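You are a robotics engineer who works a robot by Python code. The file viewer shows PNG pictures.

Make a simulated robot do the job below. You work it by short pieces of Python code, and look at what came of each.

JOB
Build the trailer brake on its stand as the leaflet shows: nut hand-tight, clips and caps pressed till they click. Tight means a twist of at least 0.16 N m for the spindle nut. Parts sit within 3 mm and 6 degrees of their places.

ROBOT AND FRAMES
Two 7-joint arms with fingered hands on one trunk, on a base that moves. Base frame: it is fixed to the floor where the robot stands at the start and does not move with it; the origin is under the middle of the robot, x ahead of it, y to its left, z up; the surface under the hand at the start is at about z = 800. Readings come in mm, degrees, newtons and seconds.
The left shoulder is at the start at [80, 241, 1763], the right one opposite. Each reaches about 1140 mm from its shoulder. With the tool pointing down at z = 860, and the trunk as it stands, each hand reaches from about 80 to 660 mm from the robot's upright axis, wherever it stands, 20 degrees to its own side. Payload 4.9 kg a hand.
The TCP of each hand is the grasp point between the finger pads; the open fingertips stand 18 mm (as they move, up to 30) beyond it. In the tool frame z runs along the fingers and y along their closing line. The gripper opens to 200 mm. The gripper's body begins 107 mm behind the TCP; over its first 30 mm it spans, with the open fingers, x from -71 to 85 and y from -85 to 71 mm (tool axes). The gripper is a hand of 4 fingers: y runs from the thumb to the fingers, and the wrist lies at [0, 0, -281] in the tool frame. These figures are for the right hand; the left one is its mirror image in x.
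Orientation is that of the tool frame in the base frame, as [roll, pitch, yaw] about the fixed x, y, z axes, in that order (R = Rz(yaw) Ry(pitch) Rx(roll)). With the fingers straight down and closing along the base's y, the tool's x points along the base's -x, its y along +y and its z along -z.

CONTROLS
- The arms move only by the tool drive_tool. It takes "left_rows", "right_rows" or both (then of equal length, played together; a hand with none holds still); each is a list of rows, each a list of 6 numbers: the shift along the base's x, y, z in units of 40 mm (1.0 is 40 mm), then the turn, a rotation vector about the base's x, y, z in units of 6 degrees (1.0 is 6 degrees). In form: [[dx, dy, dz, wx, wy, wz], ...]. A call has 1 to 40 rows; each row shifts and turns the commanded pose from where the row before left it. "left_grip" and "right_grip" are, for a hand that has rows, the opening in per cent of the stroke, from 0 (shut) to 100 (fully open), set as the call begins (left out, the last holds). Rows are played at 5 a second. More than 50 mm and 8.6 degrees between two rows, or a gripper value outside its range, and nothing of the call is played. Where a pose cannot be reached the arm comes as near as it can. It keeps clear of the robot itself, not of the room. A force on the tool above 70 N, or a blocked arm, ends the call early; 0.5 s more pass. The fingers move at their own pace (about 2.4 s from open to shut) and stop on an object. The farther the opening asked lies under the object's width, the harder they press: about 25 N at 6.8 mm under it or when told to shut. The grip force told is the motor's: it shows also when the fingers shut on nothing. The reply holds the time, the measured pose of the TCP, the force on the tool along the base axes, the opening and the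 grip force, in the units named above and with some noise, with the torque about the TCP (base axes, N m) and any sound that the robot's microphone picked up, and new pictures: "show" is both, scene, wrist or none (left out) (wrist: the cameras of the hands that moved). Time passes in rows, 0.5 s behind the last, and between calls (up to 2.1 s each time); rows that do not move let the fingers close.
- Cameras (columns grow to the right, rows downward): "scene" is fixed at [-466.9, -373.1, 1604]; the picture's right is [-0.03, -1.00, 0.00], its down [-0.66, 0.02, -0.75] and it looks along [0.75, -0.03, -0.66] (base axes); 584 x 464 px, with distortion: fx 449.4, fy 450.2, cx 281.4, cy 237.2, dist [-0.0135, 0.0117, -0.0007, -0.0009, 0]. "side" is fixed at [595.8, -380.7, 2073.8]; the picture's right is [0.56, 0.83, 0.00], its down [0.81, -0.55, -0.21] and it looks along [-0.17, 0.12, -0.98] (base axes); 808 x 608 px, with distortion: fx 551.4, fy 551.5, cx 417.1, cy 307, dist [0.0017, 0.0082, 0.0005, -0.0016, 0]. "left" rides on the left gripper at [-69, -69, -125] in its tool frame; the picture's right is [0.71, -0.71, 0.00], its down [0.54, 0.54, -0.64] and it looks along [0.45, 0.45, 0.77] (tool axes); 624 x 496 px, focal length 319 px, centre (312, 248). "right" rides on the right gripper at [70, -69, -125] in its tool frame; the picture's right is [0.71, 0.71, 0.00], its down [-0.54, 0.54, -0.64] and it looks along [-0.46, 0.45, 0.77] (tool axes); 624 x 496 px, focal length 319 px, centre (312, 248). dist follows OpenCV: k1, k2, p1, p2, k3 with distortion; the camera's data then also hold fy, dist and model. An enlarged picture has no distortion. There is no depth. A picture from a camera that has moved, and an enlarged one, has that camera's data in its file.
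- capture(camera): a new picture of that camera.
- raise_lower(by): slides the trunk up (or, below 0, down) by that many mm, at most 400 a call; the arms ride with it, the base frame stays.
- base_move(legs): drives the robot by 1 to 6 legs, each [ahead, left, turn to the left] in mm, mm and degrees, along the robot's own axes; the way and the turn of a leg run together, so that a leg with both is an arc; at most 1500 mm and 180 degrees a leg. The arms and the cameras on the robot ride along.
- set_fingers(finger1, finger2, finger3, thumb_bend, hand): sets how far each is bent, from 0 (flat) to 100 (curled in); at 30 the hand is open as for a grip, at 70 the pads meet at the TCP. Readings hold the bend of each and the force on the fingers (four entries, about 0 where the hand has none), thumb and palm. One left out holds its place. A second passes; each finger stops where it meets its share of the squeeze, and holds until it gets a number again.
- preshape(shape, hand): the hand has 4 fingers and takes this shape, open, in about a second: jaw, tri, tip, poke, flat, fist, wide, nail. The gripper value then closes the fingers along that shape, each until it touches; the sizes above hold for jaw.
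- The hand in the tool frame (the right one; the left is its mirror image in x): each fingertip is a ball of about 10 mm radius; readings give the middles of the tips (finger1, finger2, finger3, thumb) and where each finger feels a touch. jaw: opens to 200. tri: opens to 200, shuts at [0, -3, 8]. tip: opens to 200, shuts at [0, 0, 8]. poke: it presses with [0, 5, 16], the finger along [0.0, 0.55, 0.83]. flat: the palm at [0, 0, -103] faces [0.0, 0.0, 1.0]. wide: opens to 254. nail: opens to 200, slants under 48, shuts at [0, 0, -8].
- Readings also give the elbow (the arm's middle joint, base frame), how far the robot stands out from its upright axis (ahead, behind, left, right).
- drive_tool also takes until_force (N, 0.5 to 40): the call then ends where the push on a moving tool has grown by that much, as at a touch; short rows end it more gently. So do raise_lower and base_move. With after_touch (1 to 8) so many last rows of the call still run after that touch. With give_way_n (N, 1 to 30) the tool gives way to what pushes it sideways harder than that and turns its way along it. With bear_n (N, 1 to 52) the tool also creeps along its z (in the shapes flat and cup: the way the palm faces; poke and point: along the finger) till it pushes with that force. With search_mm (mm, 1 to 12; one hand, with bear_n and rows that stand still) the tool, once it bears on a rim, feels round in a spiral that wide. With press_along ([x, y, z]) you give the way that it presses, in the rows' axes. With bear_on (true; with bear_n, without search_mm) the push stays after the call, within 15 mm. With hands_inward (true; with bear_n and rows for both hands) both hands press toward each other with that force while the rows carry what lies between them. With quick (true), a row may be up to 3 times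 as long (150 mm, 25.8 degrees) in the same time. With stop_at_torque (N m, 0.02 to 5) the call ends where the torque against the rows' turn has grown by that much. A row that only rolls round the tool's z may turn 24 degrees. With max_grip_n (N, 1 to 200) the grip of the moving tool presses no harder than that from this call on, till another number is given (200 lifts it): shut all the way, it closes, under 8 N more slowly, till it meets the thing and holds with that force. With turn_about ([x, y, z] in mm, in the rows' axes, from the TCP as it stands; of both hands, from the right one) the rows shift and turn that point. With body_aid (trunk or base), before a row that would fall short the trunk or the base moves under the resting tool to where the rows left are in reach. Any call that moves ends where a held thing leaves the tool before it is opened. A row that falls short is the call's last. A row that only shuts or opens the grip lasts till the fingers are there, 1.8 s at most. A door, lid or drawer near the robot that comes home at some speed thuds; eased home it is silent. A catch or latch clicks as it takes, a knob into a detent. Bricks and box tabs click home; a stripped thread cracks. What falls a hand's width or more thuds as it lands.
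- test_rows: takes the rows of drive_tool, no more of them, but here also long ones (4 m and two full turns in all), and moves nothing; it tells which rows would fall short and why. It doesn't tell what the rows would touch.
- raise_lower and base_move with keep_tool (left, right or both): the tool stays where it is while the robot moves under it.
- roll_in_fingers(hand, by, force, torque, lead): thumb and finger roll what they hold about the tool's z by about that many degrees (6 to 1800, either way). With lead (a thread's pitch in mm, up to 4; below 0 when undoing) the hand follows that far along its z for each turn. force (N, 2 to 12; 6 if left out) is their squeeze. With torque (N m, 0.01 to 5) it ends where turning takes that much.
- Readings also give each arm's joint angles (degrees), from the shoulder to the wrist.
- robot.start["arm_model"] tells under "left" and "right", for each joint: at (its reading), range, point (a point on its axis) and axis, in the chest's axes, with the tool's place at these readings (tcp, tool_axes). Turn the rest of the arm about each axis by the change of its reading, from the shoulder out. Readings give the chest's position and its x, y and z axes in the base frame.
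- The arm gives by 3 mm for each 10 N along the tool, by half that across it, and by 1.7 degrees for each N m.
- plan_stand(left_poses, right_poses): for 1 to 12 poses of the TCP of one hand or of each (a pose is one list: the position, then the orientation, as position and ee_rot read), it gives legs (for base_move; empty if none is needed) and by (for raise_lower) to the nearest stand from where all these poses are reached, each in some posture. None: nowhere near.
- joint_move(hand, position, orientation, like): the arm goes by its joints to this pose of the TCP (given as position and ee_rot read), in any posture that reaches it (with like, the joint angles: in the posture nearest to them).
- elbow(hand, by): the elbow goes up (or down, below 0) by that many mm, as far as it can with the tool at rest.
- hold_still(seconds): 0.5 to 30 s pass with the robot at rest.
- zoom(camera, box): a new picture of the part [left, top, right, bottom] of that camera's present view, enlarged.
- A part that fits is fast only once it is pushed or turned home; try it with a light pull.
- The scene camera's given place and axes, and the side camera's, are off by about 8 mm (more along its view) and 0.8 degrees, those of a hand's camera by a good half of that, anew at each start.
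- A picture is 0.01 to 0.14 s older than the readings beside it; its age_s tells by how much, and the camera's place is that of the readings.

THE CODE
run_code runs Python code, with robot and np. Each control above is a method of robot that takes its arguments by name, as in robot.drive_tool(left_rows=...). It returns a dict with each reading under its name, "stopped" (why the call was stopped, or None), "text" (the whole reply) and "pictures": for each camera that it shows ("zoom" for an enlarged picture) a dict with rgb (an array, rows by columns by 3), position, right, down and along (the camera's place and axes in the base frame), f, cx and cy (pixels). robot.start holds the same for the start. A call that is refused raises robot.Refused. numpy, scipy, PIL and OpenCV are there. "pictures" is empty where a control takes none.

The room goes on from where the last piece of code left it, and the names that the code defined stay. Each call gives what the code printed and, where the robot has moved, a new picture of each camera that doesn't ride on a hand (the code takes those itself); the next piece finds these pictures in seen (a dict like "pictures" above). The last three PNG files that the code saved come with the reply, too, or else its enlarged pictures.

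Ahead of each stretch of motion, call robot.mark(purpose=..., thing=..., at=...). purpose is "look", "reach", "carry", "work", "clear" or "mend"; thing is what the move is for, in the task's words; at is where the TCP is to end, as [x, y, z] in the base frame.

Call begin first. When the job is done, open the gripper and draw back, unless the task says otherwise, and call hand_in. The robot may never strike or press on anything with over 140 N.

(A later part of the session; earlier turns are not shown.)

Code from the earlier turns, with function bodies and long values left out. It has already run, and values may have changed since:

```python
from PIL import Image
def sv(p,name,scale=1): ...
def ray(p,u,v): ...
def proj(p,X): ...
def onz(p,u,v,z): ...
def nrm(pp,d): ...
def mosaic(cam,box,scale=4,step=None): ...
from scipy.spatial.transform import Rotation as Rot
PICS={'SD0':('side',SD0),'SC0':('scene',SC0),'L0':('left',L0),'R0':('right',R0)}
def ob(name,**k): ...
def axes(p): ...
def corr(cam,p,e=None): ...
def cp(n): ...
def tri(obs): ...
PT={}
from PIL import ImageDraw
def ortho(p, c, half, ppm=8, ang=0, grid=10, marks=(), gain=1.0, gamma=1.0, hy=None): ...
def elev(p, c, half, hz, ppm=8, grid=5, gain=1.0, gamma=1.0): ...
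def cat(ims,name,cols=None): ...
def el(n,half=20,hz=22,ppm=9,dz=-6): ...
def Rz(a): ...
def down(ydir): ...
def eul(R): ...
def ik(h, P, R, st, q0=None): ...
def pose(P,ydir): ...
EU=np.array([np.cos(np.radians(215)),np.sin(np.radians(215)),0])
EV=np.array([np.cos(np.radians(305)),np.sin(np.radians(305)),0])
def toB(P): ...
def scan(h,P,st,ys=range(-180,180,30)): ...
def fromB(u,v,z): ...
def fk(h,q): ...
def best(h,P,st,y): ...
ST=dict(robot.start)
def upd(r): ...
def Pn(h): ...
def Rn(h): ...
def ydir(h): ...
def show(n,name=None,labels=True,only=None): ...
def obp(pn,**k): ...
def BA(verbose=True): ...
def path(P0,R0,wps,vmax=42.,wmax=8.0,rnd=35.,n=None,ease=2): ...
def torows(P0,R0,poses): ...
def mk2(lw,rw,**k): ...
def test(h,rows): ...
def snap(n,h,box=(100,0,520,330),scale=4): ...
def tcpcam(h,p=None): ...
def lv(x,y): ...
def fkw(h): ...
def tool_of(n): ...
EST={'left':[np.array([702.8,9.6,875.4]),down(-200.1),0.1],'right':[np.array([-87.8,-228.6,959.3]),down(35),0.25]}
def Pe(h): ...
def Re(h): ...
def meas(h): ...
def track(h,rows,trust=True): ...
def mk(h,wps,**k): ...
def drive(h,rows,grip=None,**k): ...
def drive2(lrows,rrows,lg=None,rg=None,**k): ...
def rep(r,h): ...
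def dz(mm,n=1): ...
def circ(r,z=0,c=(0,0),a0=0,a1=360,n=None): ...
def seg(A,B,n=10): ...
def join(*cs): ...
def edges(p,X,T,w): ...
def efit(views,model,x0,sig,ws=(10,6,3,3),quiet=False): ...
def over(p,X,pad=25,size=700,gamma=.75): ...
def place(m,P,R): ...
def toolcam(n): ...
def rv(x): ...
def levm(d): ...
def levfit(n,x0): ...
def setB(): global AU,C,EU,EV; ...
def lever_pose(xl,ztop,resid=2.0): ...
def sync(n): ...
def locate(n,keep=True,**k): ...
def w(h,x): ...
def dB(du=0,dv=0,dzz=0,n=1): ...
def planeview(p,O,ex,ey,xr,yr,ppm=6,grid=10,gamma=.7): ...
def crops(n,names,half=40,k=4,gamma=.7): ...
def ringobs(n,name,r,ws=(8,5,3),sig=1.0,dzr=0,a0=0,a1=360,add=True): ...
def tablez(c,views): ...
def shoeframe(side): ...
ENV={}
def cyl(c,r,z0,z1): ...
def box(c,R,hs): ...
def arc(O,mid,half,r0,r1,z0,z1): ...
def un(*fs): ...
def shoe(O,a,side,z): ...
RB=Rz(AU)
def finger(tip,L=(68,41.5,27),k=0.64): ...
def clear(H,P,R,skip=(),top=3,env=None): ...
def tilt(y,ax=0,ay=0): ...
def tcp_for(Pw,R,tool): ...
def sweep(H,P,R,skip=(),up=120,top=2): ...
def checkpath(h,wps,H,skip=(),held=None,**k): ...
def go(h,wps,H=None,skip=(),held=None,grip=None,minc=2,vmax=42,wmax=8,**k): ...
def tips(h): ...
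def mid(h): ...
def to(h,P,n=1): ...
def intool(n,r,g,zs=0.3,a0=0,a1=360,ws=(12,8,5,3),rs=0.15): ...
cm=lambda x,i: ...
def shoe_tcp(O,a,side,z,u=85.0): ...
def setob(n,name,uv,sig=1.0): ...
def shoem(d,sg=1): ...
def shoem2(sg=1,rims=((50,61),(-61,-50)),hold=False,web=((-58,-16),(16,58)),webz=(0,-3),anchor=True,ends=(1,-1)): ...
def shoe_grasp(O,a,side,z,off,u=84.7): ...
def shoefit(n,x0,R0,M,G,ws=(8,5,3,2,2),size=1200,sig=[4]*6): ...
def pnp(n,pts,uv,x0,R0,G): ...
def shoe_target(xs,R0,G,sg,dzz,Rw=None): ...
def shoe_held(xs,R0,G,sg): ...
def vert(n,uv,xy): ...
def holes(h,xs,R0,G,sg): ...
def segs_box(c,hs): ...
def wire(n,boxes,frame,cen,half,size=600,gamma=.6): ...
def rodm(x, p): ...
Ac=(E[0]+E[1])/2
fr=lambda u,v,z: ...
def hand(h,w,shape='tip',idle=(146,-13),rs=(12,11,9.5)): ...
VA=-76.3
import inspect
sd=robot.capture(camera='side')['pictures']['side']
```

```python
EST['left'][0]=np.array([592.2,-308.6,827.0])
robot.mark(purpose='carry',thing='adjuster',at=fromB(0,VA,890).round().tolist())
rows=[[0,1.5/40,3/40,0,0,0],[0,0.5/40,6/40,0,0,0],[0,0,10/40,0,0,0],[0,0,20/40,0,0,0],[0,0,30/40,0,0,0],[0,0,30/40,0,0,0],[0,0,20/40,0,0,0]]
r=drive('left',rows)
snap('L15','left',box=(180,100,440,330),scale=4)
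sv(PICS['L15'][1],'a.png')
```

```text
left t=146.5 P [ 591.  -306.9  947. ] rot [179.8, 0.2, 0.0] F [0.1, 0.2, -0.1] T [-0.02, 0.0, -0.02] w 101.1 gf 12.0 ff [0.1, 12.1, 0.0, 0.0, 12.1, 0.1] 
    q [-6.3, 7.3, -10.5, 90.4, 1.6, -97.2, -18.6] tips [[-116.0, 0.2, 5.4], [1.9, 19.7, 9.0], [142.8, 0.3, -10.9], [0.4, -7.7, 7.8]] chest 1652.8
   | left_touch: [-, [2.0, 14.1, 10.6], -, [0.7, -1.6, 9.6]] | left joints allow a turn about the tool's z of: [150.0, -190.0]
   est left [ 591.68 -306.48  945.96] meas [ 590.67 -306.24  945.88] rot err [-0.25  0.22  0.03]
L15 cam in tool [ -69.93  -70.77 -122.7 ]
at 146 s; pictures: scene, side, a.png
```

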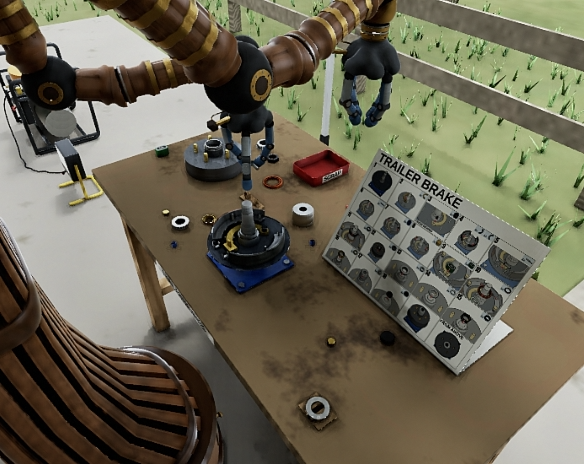

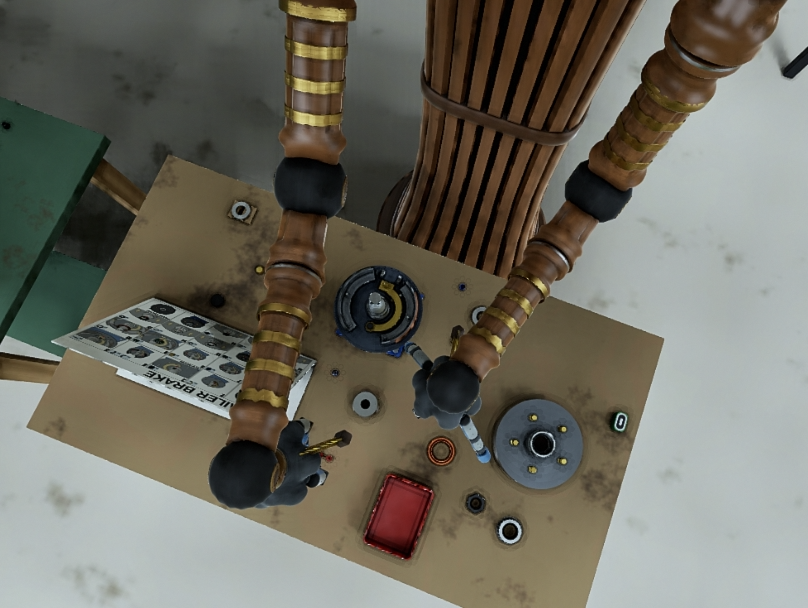

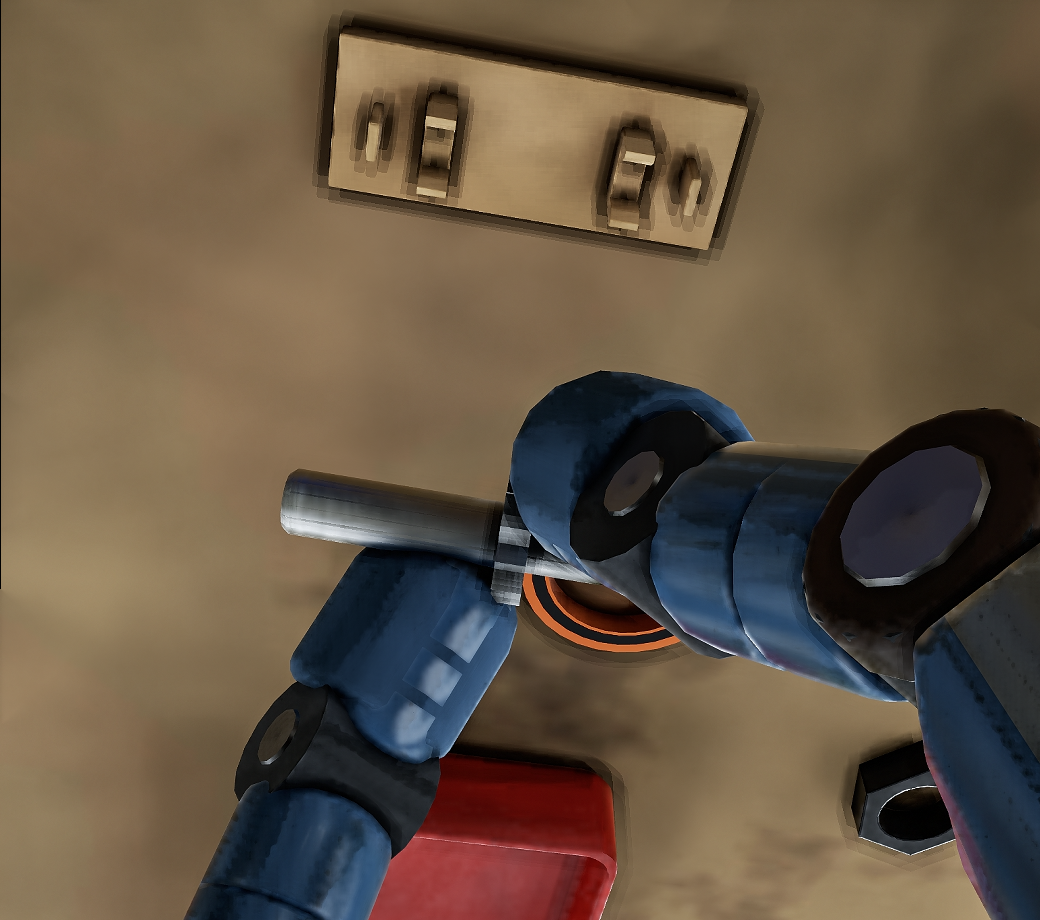

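```python
def rodfull(x,p):
    c=np.array(x[:3]); R=Rz(x[3])@rv([0,x[4],0]); a=R[:,0]; v=c-p['position']; v=v-a*(v@a); n=np.cross(a,v); n/=np.linalg.norm(n); m=-v/np.linalg.norm(v)
    L=[seg(c+5*s*n+t0*a,c+5*s*n+t1*a,14) for s,t0,t1 in SIDES]
    th=np.radians(np.linspace(-75,75,14))
    L.append((c+31*a+5*(np.cos(th)[:,None]*m+np.sin(th)[:,None]*n),-np.sin(th)[:,None]*m+np.cos(th)[:,None]*n))
    return join(*L)
q=toolcam('L15')
a0=Re('left').T@EU; print('EU in tool',a0,np.degrees(np.arctan2(a0[1],a0[0])))
for nm in('L14','L15'):
    q=toolcam(nm)
    for uv in ([(290,655),(527,688)] if nm=='L14' else [(284,503),(510,540)]):
        print(nm,[onz(q,*uv,z).round(1) for z in(4,10)])
```

```text
EU in tool [-0.82  0.57 -0.  ] 145.13102215716037
L14 [array([-27.3,  17.3,   4. ]), array([-25.1,  21.3,  10. ])]
L14 [array([-2.8,  0.4,  4. ]), array([ 0.4,  3.6, 10. ])]
L15 [array([-27. ,  18.8,   4. ]), array([-24.9,  22.9,  10. ])]
L15 [array([-3. ,  3.3,  4. ]), array([ 0.3,  6.6, 10. ])]
at 146 s; pictures: none, as the robot has not moved
```

```python
SIDES=[(1,4,31),(-1,19,31)]
out=[]
for nm,g in(('L14',[1,1.5,9,145,0]),('L15',[1.3,5.5,10,146,0])):
    q=toolcam(nm)
    X,_=rodfull(g,q); 
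    out.append(over(q,X,pad=60,size=600))
cat(out,'a.png')
```

```text
at 146 s; pictures: a.png
```

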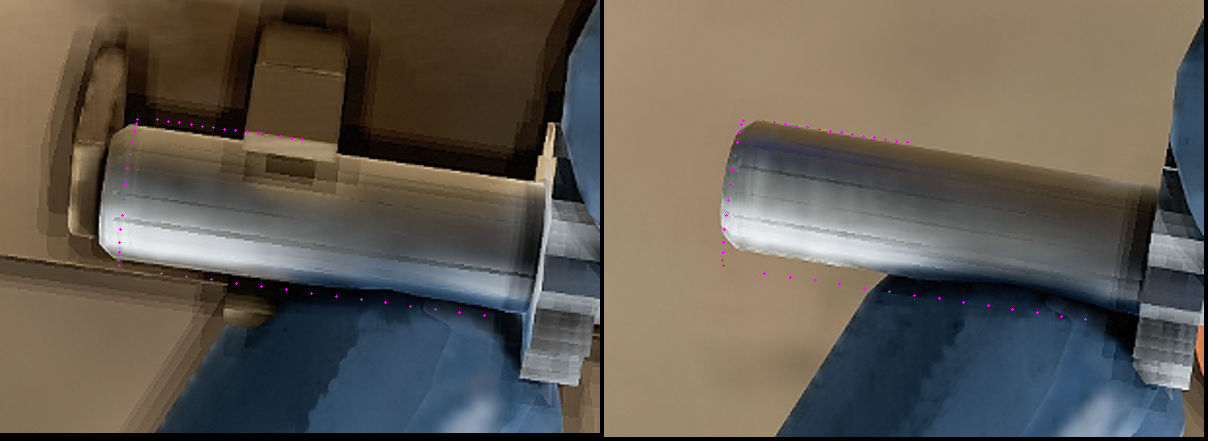

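```python
def rodfull(x,p,r=None,hl=None):
    r=x[5]; hl=x[6]
    c=np.array(x[:3]); R=Rz(x[3])@rv([0,x[4],0]); a=R[:,0]; v=c-p['position']; v=v-a*(v@a); n=np.cross(a,v); n/=np.linalg.norm(n); m=-v/np.linalg.norm(v)
    L=[seg(c+r*s*n+t0*a,c+r*s*n+t1*a,18) for s,t0,t1 in SIDES]
    th=np.radians(np.linspace(-60,60,14))
    L.append((c+hl*a+r*(np.cos(th)[:,None]*m+np.sin(th)[:,None]*n),-np.sin(th)[:,None]*m+np.cos(th)[:,None]*n))
    return join(*L)
out=[];FX={}
for nm,g,sd in(('L14',[0,2,9,145,0,4.5,31],[(1,19,31),(-1,2,31)]),('L15',[1.0,5.0,10,146,0,4.5,31],[(1,20,31),(-1,2,31)])):
    q=toolcam(nm); SIDES=sd
    x=efit([q],lambda x,i:rodfull(x,q),g,[3,3,.05,3,.05,1,.01],ws=(10,6,4,3)); FX[nm]=x
    out.append(over(q,rodfull(x,q)[0],pad=60,size=600))
cat(out,'a.png')
for nm in('L14',): print('holder rod in tool',Rn('left').T@(Ac-np.array([592.2,-308.6,827.0])))
```

```text
fit [ -0.1    2.41   9.   145.26  -0.     4.45  31.  ] med res 0.18
fit [  0.82   5.44  10.   146.93  -0.     4.3   31.  ] med res 0.17
holder rod in tool [0.14 0.3  9.08]
at 146 s; pictures: a.png
```

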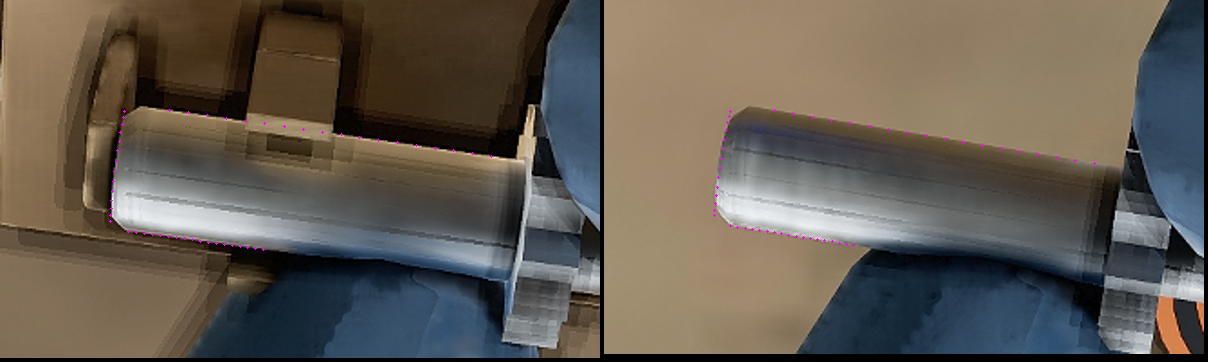

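```python
uv=proj(cp('SC3'),w('left',[0.8,5.4,10])); 
p0=PICS['SC3'][1]; base=robot.capture(camera='scene')['pictures']['scene']; u0=proj(base,w('left',[0.8,5.4,10])); print(u0)
snap('SC4','scene',box=(int(u0[0])-48,int(u0[1])-38,int(u0[0])+48,int(u0[1])+38),scale=6)
p=cp('SC4')
x=FX['L15']; c=w('left',x[:3]); a=Re('left')@Rz(x[3])[:,0]
X=np.array([c+t*a for t in np.linspace(-31,31,9)])
over(p,X,pad=90,size=900).save('a.png')
```

```text
[245.68 167.04]
at 146 s; pictures: a.png
```

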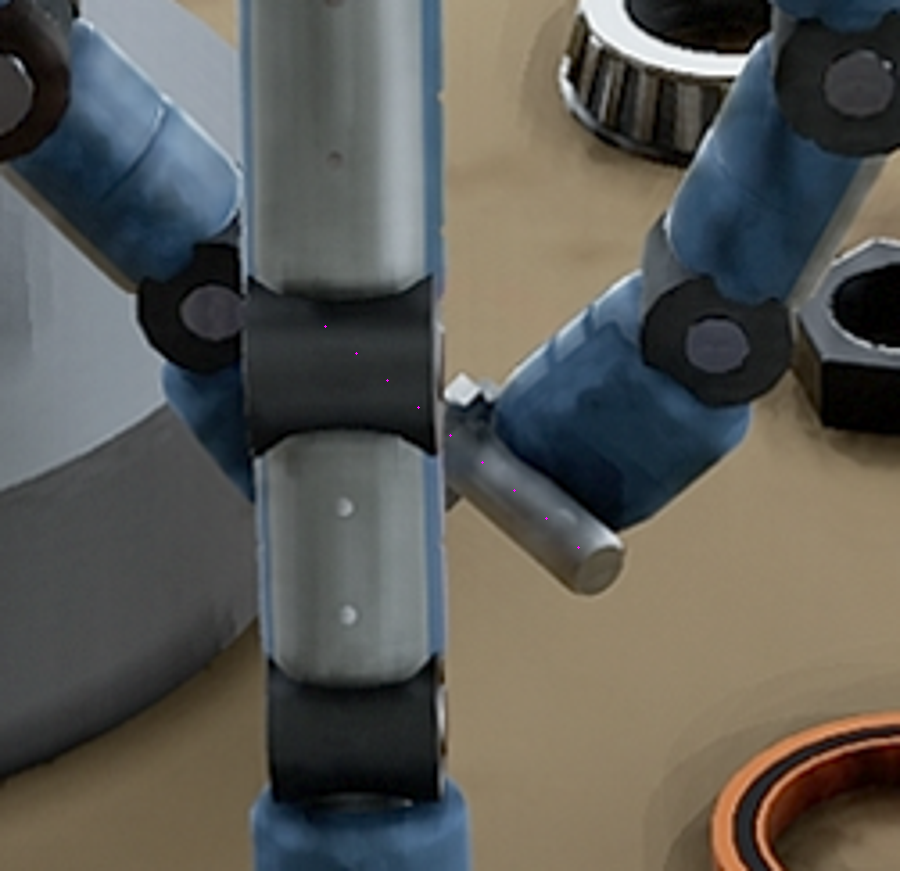

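```python
q=toolcam('L15'); p=cp('SC4'); P,R=Pe('left'),Re('left')
pt=dict(p); pt.update(position=R.T@(p['position']-P),right=R.T@p['right'],down=R.T@p['down'],along=R.T@p['along'])
def mdl(x,i):
    global SIDES
    if i==0:
        SIDES=[(1,20,31),(-1,2,31)]; return rodfull(x,q)
    SIDES=[(1,8,30),(-1,8,30)]; X,T=rodfull(x,pt); return X[:36]+x[7]*pt['right']+x[8]*pt['down'],T[:36]
x=efit([q,pt],mdl,[.82,5.44,10,146.9,0,4.4,31,3,3],[3,3,1.5,3,5,.05,.01,3,1],ws=(8,5,4,3)); FX['j']=x
cat([over(q,mdl(x,0)[0],pad=60,size=600),over(pt,mdl(x,1)[0],pad=30,size=600)],'a.png')
```

```text
fit [  0.54   5.36   9.63 139.98  -9.17   4.41  31.     2.9    3.02] med res 0.19
at 146 s; pictures: a.png
```

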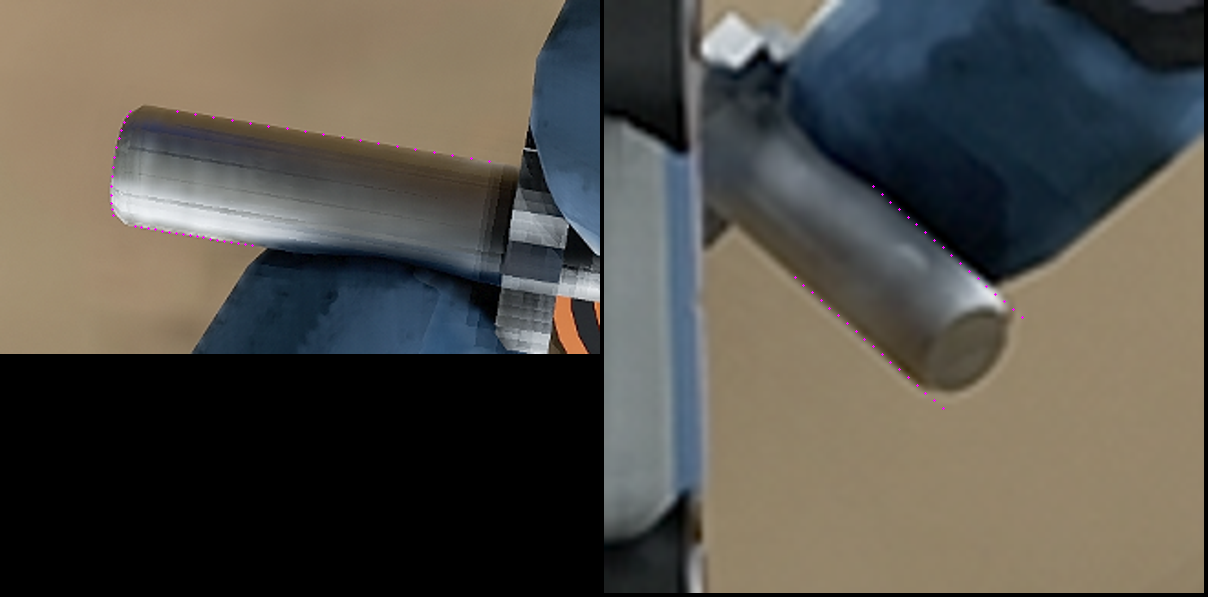

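```python
snap('L16','left',box=(240,195,344,277),scale=6)
q=toolcam('L16')
def wheel(x,R0=9.3,t=2):
    c=np.array(x[:3]); R=Rz(x[3])@rv([0,x[4],0]); th=np.radians(np.arange(0,360,6))
    X=np.vstack([c+s*t*R[:,0]+R0*(np.cos(th)[:,None]*R[:,1]+np.sin(th)[:,None]*R[:,2]) for s in(1,-1)])
    v=q['position']-c; return X[(X-c)@v>-200]
I=Image.fromarray((255*(q['rgb']/255)**.7).astype(np.uint8)).resize((1248,984),Image.BICUBIC); I.save('a.png')
q4=toolcam('L14'); I4=Image.fromarray((255*(q4['rgb']/255)**.7).astype(np.uint8)).crop((240,540,656,868)).resize((1248,984),Image.BICUBIC); I4.save('b.png')
```

```text
L16 cam in tool [ -69.93  -70.77 -122.7 ]
at 146 s; pictures: a.png, b.png
```

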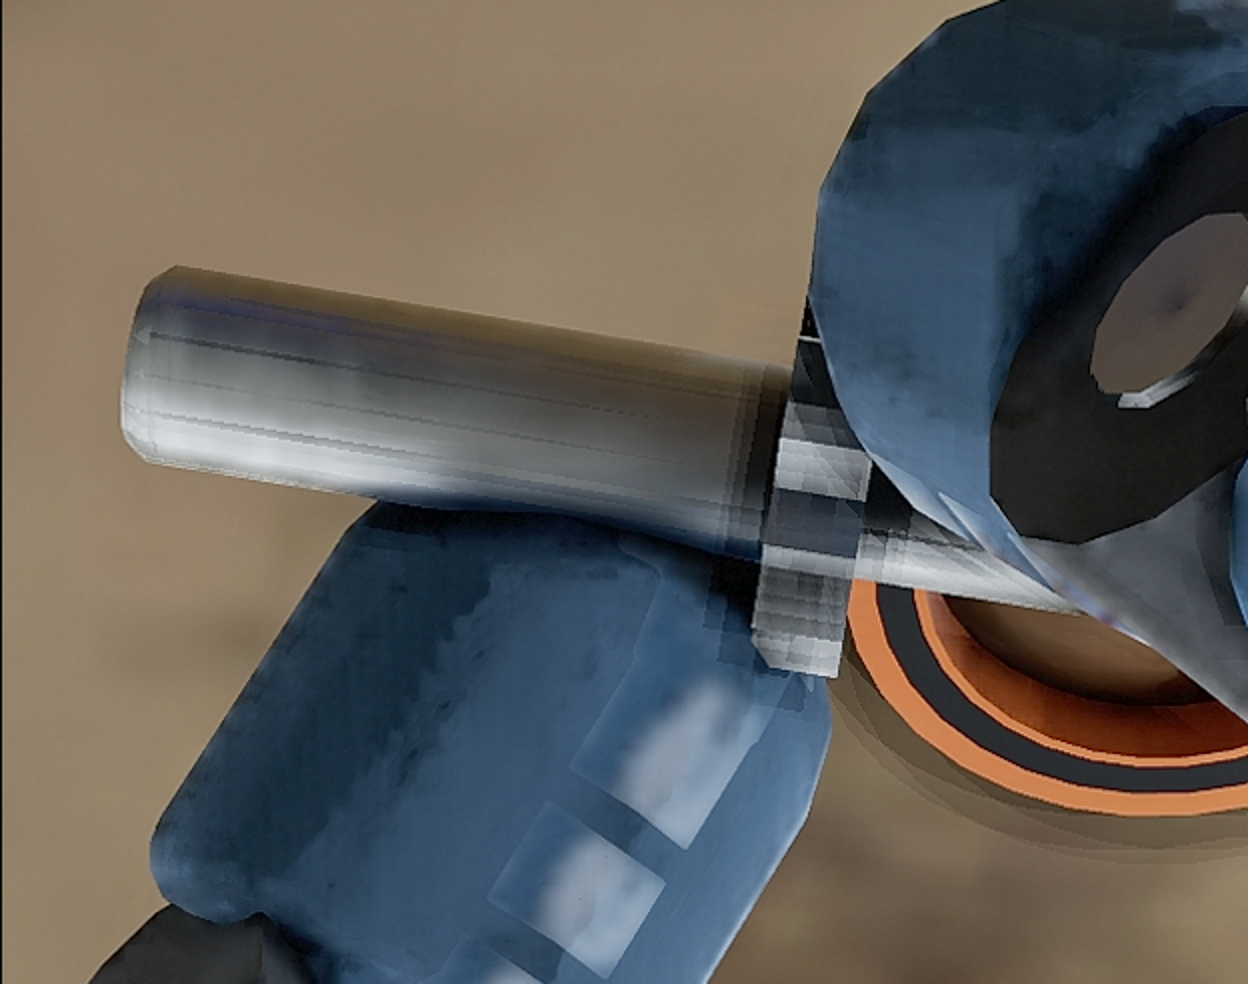

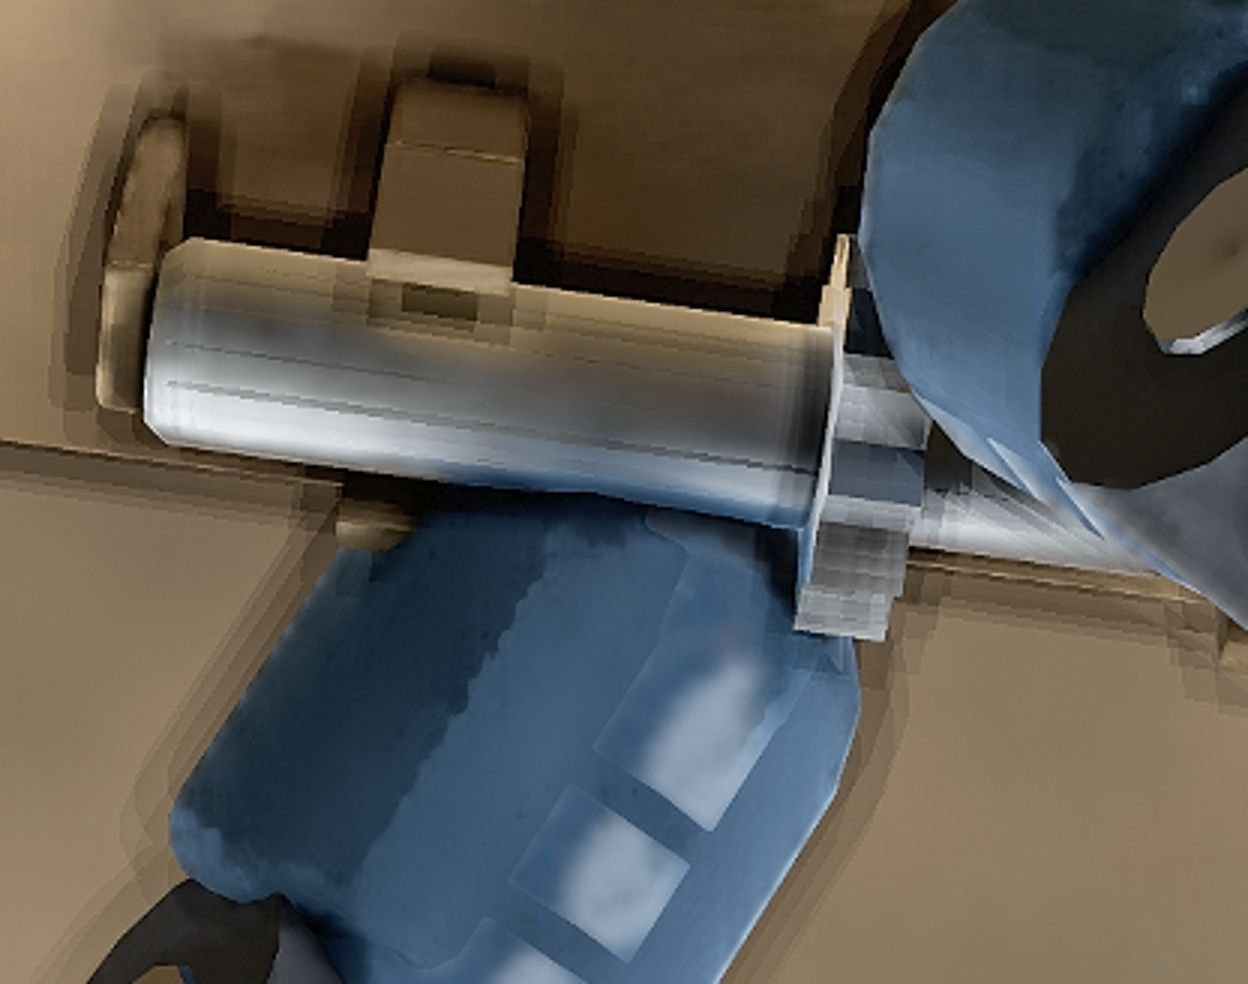

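```python
SIDES=[(1,20,31),(-1,2,31)]
def rodfit(nm,g,edge=0.):
    q=toolcam(nm); x=np.array(g,float)
    for it in range(4):
        x=efit([q],lambda x,i:rodfull(x,q),x,[3,3,.05,3,.01,.2,.01],ws=(8,5,4),quiet=True)
        a=(Rz(x[3])@rv([0,x[4],0]))[:,0]; e=a@(q['position']-x[:3]); 
        if it<3: x[4]-= (e-edge)/3.6; x[3]-=(e-edge)/3.6*.75
    print(nm,x,'edge',e); return x,q
x,q=rodfit('L16',[.7,5.4,9.6,143.4,-4.6,4.4,31]); RX=x
at=(Rz(x[3])@rv([0,x[4],0]))[:,0]; ct=x[:3].copy()
def rodpose(roll,zc,du=0,dv=0):
    R0=down(-90); a=R0@at; ax=np.cross(a,EU); R1=Rot.from_rotvec(ax/np.linalg.norm(ax)*np.arcsin(np.linalg.norm(ax))).as_matrix()@R0
    R=rv(EU*roll)@R1; return tcp_for(fromB(du,VA+dv,zc),R,ct),R
def handL(t,shape='tip'):
    # model from the measured tips
    S=[];N=[]
    for nm,dr,tp in(('f2',(0,1),(t[1][1],t[1][2])),('th',(0,-1),(-t[3][1],t[3][2])),('a',(np.sign(t[0][0]),0),(abs(t[0][0]),t[0][2])),('b',(np.sign(t[2][0]),0),(abs(t[2][0]),t[2][2]))):
        f=finger(tp,k=-0.1 if nm=='th' and tp[1]>0 else 0.64); f[f[:,2]==10,2]=9.5
        nl=f[-1].copy(); f=f[:-1]; S+=[[r*dr[0],r*dr[1],zz,rad] for r,zz,rad in f]; N+=[nm]*len(f)
        for s in(-4,0,4): S.append([nl[0]*dr[0]+s*dr[1],nl[0]*dr[1]+s*dr[0],nl[1]+.3,1.5]); N.append(nm+'n')
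    return np.array(S),np.array(N)
def handT(h,t=None):
    t=tips(h) if t is None else np.array(t,float); S,N=handL(t); S0,N0=hand(h,20); k=(N0=='palm')|(N0=='cam')
    return np.vstack([S,S0[k]]),np.concatenate([N,N0[k]])
H=handT('left')
for roll in(-15,0,8,15,22):
  for zc in(880,883,886,889):
    P,R=rodpose(roll,zc); print(roll,zc,clear(H,P,R,top=4))
```

```text
L16 [  0.7    5.24   9.6  142.59  -5.88   4.39  31.  ] edge -0.009603654538612179
-15 880 [(-7.1, 'lever', 'f2'), (-6.3, 'spindle', 'palm'), (-3.0, 'plate', 'f2n'), (-2.0, 'tang', 'f2')]
-15 883 [(-5.5, 'lever', 'f2'), (-3.3, 'spindle', 'palm'), (-2.0, 'tang', 'f2'), (-1.2, 'forks', 'f2')]
-15 886 [(-2.8, 'lever', 'f2'), (-2.2, 'spindle', 'f2'), (-2.0, 'tang', 'f2'), (-1.2, 'forks', 'f2')]
-15 889 [(-2.0, 'spindle', 'f2'), (-1.8, 'tang', 'f2'), (-0.7, 'forks', 'f2'), (0.0, 'lever', 'f2')]
0 880 [(-5.5, 'lever', 'f2'), (-1.2, 'forks', 'f2'), (-1.1, 'tang', 'f2'), (-0.4, 'plate', 'thn')]
0 883 [(-2.9, 'lever', 'f2'), (-1.2, 'forks', 'f2'), (-1.1, 'tang', 'f2'), (2.6, 'plate', 'thn')]
0 886 [(-0.9, 'lever', 'f2n'), (-0.7, 'forks', 'f2'), (-0.5, 'tang', 'f2'), (5.6, 'plate', 'thn')]
0 889 [(-0.4, 'lever', 'f2n'), (0.2, 'tang', 'f2'), (0.6, 'forks', 'f2'), (8.6, 'plate', 'thn')]
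8 880 [(-4.1, 'lever', 'f2'), (-1.6, 'plate', 'thn'), (-1.3, 'forks', 'f2'), (-0.2, 'tang', 'f2')]
8 883 [(-2.1, 'lever', 'f2n'), (-1.2, 'forks', 'f2'), (0.1, 'tang', 'f2'), (1.4, 'plate', 'thn')]
8 886 [(-1.7, 'lever', 'f2n'), (-0.2, 'forks', 'f2'), (0.7, 'tang', 'f2'), (4.4, 'plate', 'thn')]
8 889 [(1.1, 'forks', 'th'), (1.3, 'lever', 'f2n'), (1.5, 'tang', 'f2'), (7.4, 'plate', 'thn')]
15 880 [(-3.1, 'plate', 'thn'), (-2.9, 'lever', 'f2n'), (-1.4, 'forks', 'f2'), (1.0, 'tang', 'f2')]
15 883 [(-2.9, 'lever', 'f2n'), (-1.0, 'forks', 'f2'), (-0.1, 'plate', 'thn'), (1.5, 'tang', 'f2')]
15 886 [(0.1, 'lever', 'f2n'), (0.3, 'forks', 'th'), (1.9, 'tang', 'f2'), (2.9, 'plate', 'thn')]
15 889 [(0.7, 'forks', 'th'), (2.9, 'lever', 'f2n'), (2.9, 'tang', 'f2'), (5.9, 'plate', 'thn')]
22 880 [(-3.6, 'lever', 'f2n'), (-3.2, 'plate', 'thn'), (-1.5, 'forks', 'f2'), (2.5, 'tang', 'f2')]
22 883 [(-1.4, 'plate', 'thn'), (-1.2, 'lever', 'f2n'), (-0.7, 'forks', 'f2'), (2.6, 'tang', 'f2')]
22 886 [(-0.0, 'forks', 'th'), (1.4, 'lever', 'f2n'), (1.6, 'plate', 'thn'), (3.3, 'tang', 'f2')]
22 889 [(0.4, 'forks', 'th'), (3.7, 'tang', 'f2'), (4.4, 'lever', 'f2n'), (4.6, 'plate', 'thn')]
at 146 s; pictures: none, as the robot has not moved
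```

```python
P,R=rodpose(17,899)
held=np.array([[*(ct+t*at),4.6] for t in np.linspace(-28,28,9)]+[[*ct,9.5]])
for mids in ([(fromB(-130,-40,1010),None)],[(fromB(-130,-80,1000),None)],[(fromB(-140,-70,1020),None)],[(fromB(-150,-90,985),None)]):
    for z2 in(960,990):
        wps=[(mids[0][0],R),(P+[0,0,z2-899]-EV*10,R),(P+[0,0,15],R),(P,R)]
        checkpath('left',wps,H,held=held)
```

```text
path 12 rows [(5.3, 'forks', 'thn', 11), (5.9, 'tang', 'f2n', 11), (6.6, 'shoeL', 'held', 11), (6.7, 'shoeR', 'held', 11)]
path 13 rows [(5.3, 'forks', 'thn', 12), (5.9, 'tang', 'f2n', 12), (6.6, 'shoeL', 'held', 12), (6.7, 'shoeR', 'held', 12)]
path 13 rows [(5.3, 'forks', 'thn', 12), (5.9, 'tang', 'f2n', 12), (6.6, 'shoeL', 'held', 12), (6.7, 'shoeR', 'held', 12)]
path 13 rows [(5.3, 'forks', 'thn', 12), (5.9, 'tang', 'f2n', 12), (6.6, 'shoeL', 'held', 12), (6.7, 'shoeR', 'held', 12)]
path 13 rows [(5.3, 'forks', 'thn', 12), (5.9, 'tang', 'f2n', 12), (6.6, 'shoeL', 'held', 12), (6.7, 'shoeR', 'held', 12)]
path 13 rows [(5.3, 'forks', 'thn', 12), (5.9, 'tang', 'f2n', 12), (6.6, 'shoeL', 'held', 12), (6.7, 'shoeR', 'held', 12)]
path 13 rows [(5.3, 'forks', 'thn', 12), (5.9, 'tang', 'f2n', 12), (6.6, 'shoeL', 'held', 12), (6.7, 'shoeR', 'held', 12)]
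path 14 rows [(5.3, 'forks', 'thn', 13), (5.9, 'tang', 'f2n', 13), (6.6, 'shoeL', 'held', 13), (6.7, 'shoeR', 'held', 13)]
at 146 s; pictures: none, as the robot has not moved
```

```python
wps=[(fromB(-130,-50,1000),R),(P+[0,0,60]-EV*8,R),(P+[0,0,15],R),(P,R)]
checkpath('left',wps,H,held=held,skip=('forks','tang','shoeL','shoeR','lever','plate'))
r=go('left',wps,H,held=held,vmax=38)
snap('L17','left',box=(170,110,450,350),scale=4)
show('L17','a.png')
```

```text
path 12 rows [(31.5, 'spindle', 'f2', 11), (31.8, 'stub2', 'held', 11), (40.7, 'holdL', 'an', 2), (42.6, 'stub1', 'f2n', 11)]
path 13 rows [(5.3, 'forks', 'thn', 12), (5.9, 'tang', 'f2n', 12), (6.6, 'shoeL', 'held', 12), (6.7, 'shoeR', 'held', 12)]
left t=149.4 P [ 307.4 -242.2  906. ] rot [163.1, -5.2, -2.7] F [-0.6, -1.0, -0.6] T [0.0, 0.03, -0.02] w 101.1 gf 12.3 ff [0.0, 11.9, 0.0, 0.1, 12.3, 0.0] 
    q [-16.4, -14.8, -31.1, 103.1, -15.3, -74.2, 8.7] tips [[-116.0, 0.2, 5.4], [1.9, 19.7, 9.0], [142.8, 0.3, -10.9], [0.4, -7.7, 7.8]] chest 1653.8
   | left_touch: [-, [1.6, 14.3, 9.9], -, [1.2, -2.2, 9.1]] | left joints allow a turn about the tool's z of: [190.0, -80.0]
   est left [ 306.65 -241.76  906.2 ] meas [ 306.6  -241.89  906.05] rot err [ 0.    0.43 -0.11]
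L17 cam in tool [ -71.04  -69.98 -125.2 ]
at 149 s; pictures: scene, side, a.png
```

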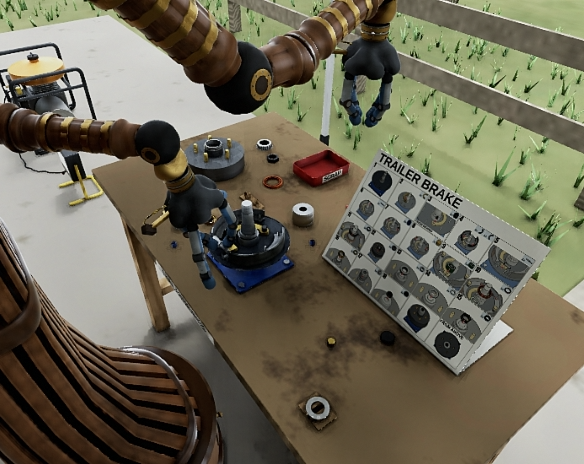

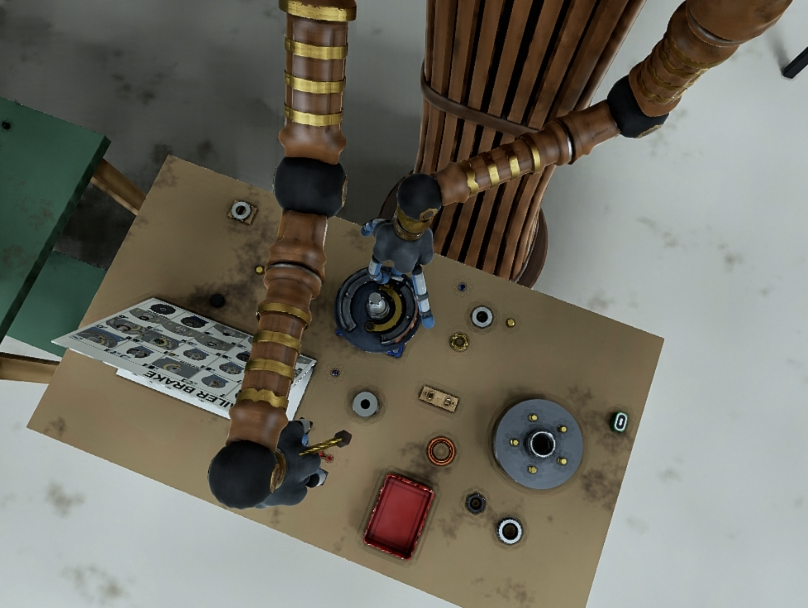

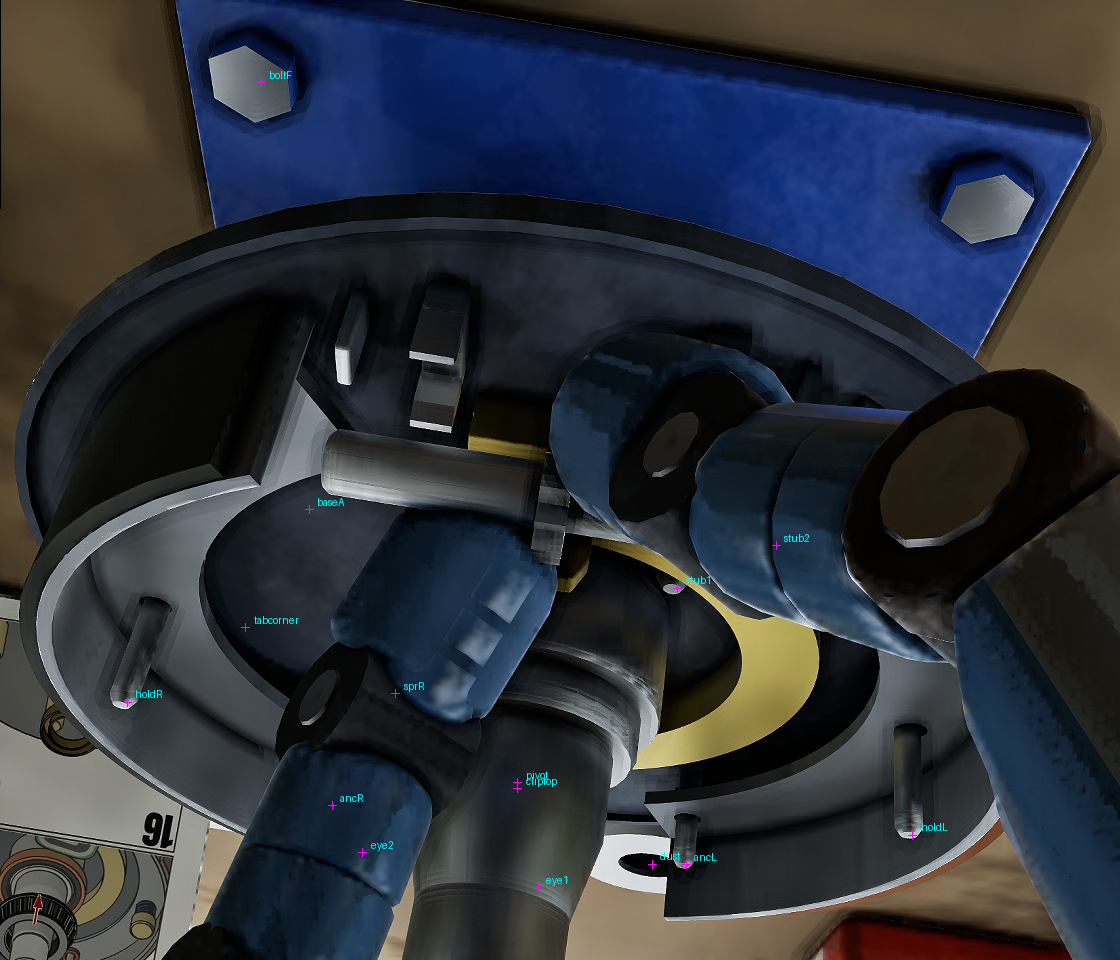

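```python
locate('L17',holdR=(123,703),holdL=(908,833),ancL=(685,864),stub1=(672,588),boltF=(251,84,2))
x,q=rodfit('L17',RX)
p=cp('L17')
print('fork prong outer top',toB(onz(p,432,357,885)),'inner',toB(onz(p,431,428,885)),'stop',toB(onz(p,343,349,882.3)),toB(onz(p,345,382,882.3)))
cw=w('left',x[:3]); aw=Re('left')@(Rz(x[3])@rv([0,x[4],0]))[:,0]
print('rod centre',toB(cw),'ends',toB(cw+31*aw),toB(cw-31*aw))
I=Image.fromarray((255*(p['rgb']/255)**.6).astype(np.uint8)).crop((290,260,650,600)).resize((1080,1020),Image.BICUBIC); d=ImageDraw.Draw(I)
for t in np.linspace(-31,31,11):
    Q=cw+t*aw+[0,0,880-cw[2]]; u,v=(proj(p,Q)-[290,260]+.5)*3; d.ellipse([u-3,v-3,u+3,v+3],fill=(255,0,255))
I.save('a.png')
```

```text
locate L17 [ 0.86  0.04 -0.11 -0.01  0.01  0.16] res [-0.  -0.1  0.4  0.9 -2.1 -0.1  0.4 -0.4  1.9 -0.4]
sync left by [-0.19  0.81 -0.11] [ 0.01  0.3  -0.18]
L17 [  0.8    5.16   9.6  142.55  -5.93   4.41  31.  ] edge -0.05576238692931775
fork prong outer top [ 19.82 -85.   885.  ] inner [ 19.84 -69.87 885.  ] stop [ 32.64 -80.52 882.3 ] [ 32.71 -73.6  882.3 ]
rod centre [ -0.11 -76.92 898.52] ends [ 30.89 -76.99 898.63] [-31.11 -76.84 898.41]
at 149 s; pictures: a.png
```

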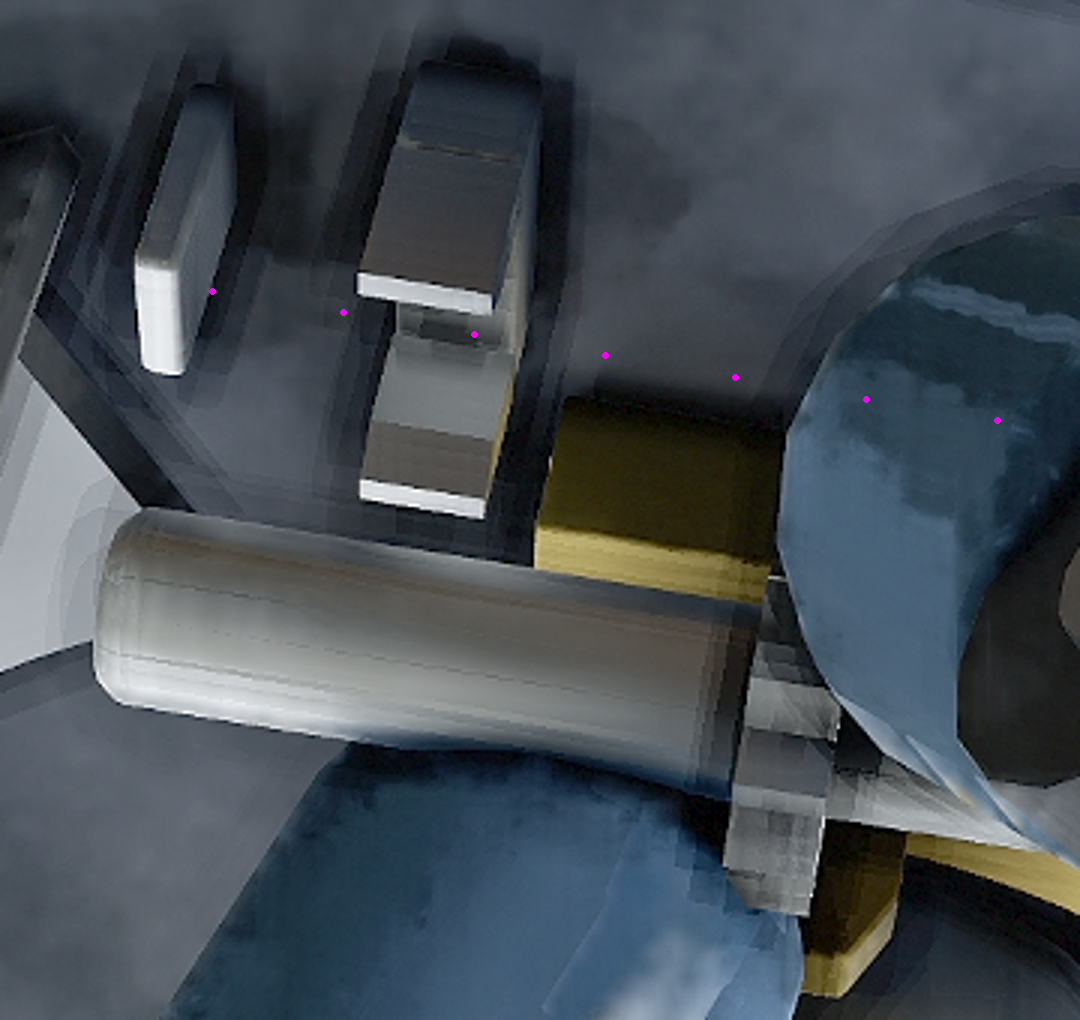

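```python
z0=Pe('left')[2]
r=drive('left',dB(-0.15,0.2,-18,9),until_force=2.5)
print('dz',Pe('left')[2]-z0)
snap('L18','left',box=(170,110,450,350),scale=4)
show('L18','a.png')
```

```text
left t=151.5 P [ 306.3 -242.5  892.7] rot [162.9, -5.0, -2.7] F [-1.4, 0.8, -0.7] T [-0.01, 0.02, 0.01] w 101.1 gf 13.3 ff [0.0, 12.4, 0.0, 0.0, 14.0, 0.1] 
    q [-16.3, -14.7, -30.9, 101.4, -15.2, -72.5, 8.9] tips [[-116.0, 0.2, 5.4], [-0.1, 20.0, 9.3], [142.8, 0.3, -10.9], [0.4, -7.7, 7.8]] chest 1653.8
STOPPED stopped in row 8 (left hand): the force on the tool changed by as much as was asked; the commanded pose now lies on the row's line, as far along as the tool got
   | left_touch: [-, [1.9, 14.5, 10.1], -, [0.7, -1.8, 9.1]] | left joints allow a turn about the tool's z of: [190.0, -80.0] | stopped in row 8 (left hand): the force on the tool changed by as much as was asked; the commanded pose now lies on the row's line, as far along as the tool got
   est left [ 306.78 -241.98  893.28] meas [ 306.78 -241.98  893.28] rot err [-0.16  0.3   0.01]
dz -12.812930545767813
L18 cam in tool [ -68.44  -70.2  -126.16]
at 152 s; pictures: scene, side, a.png
```

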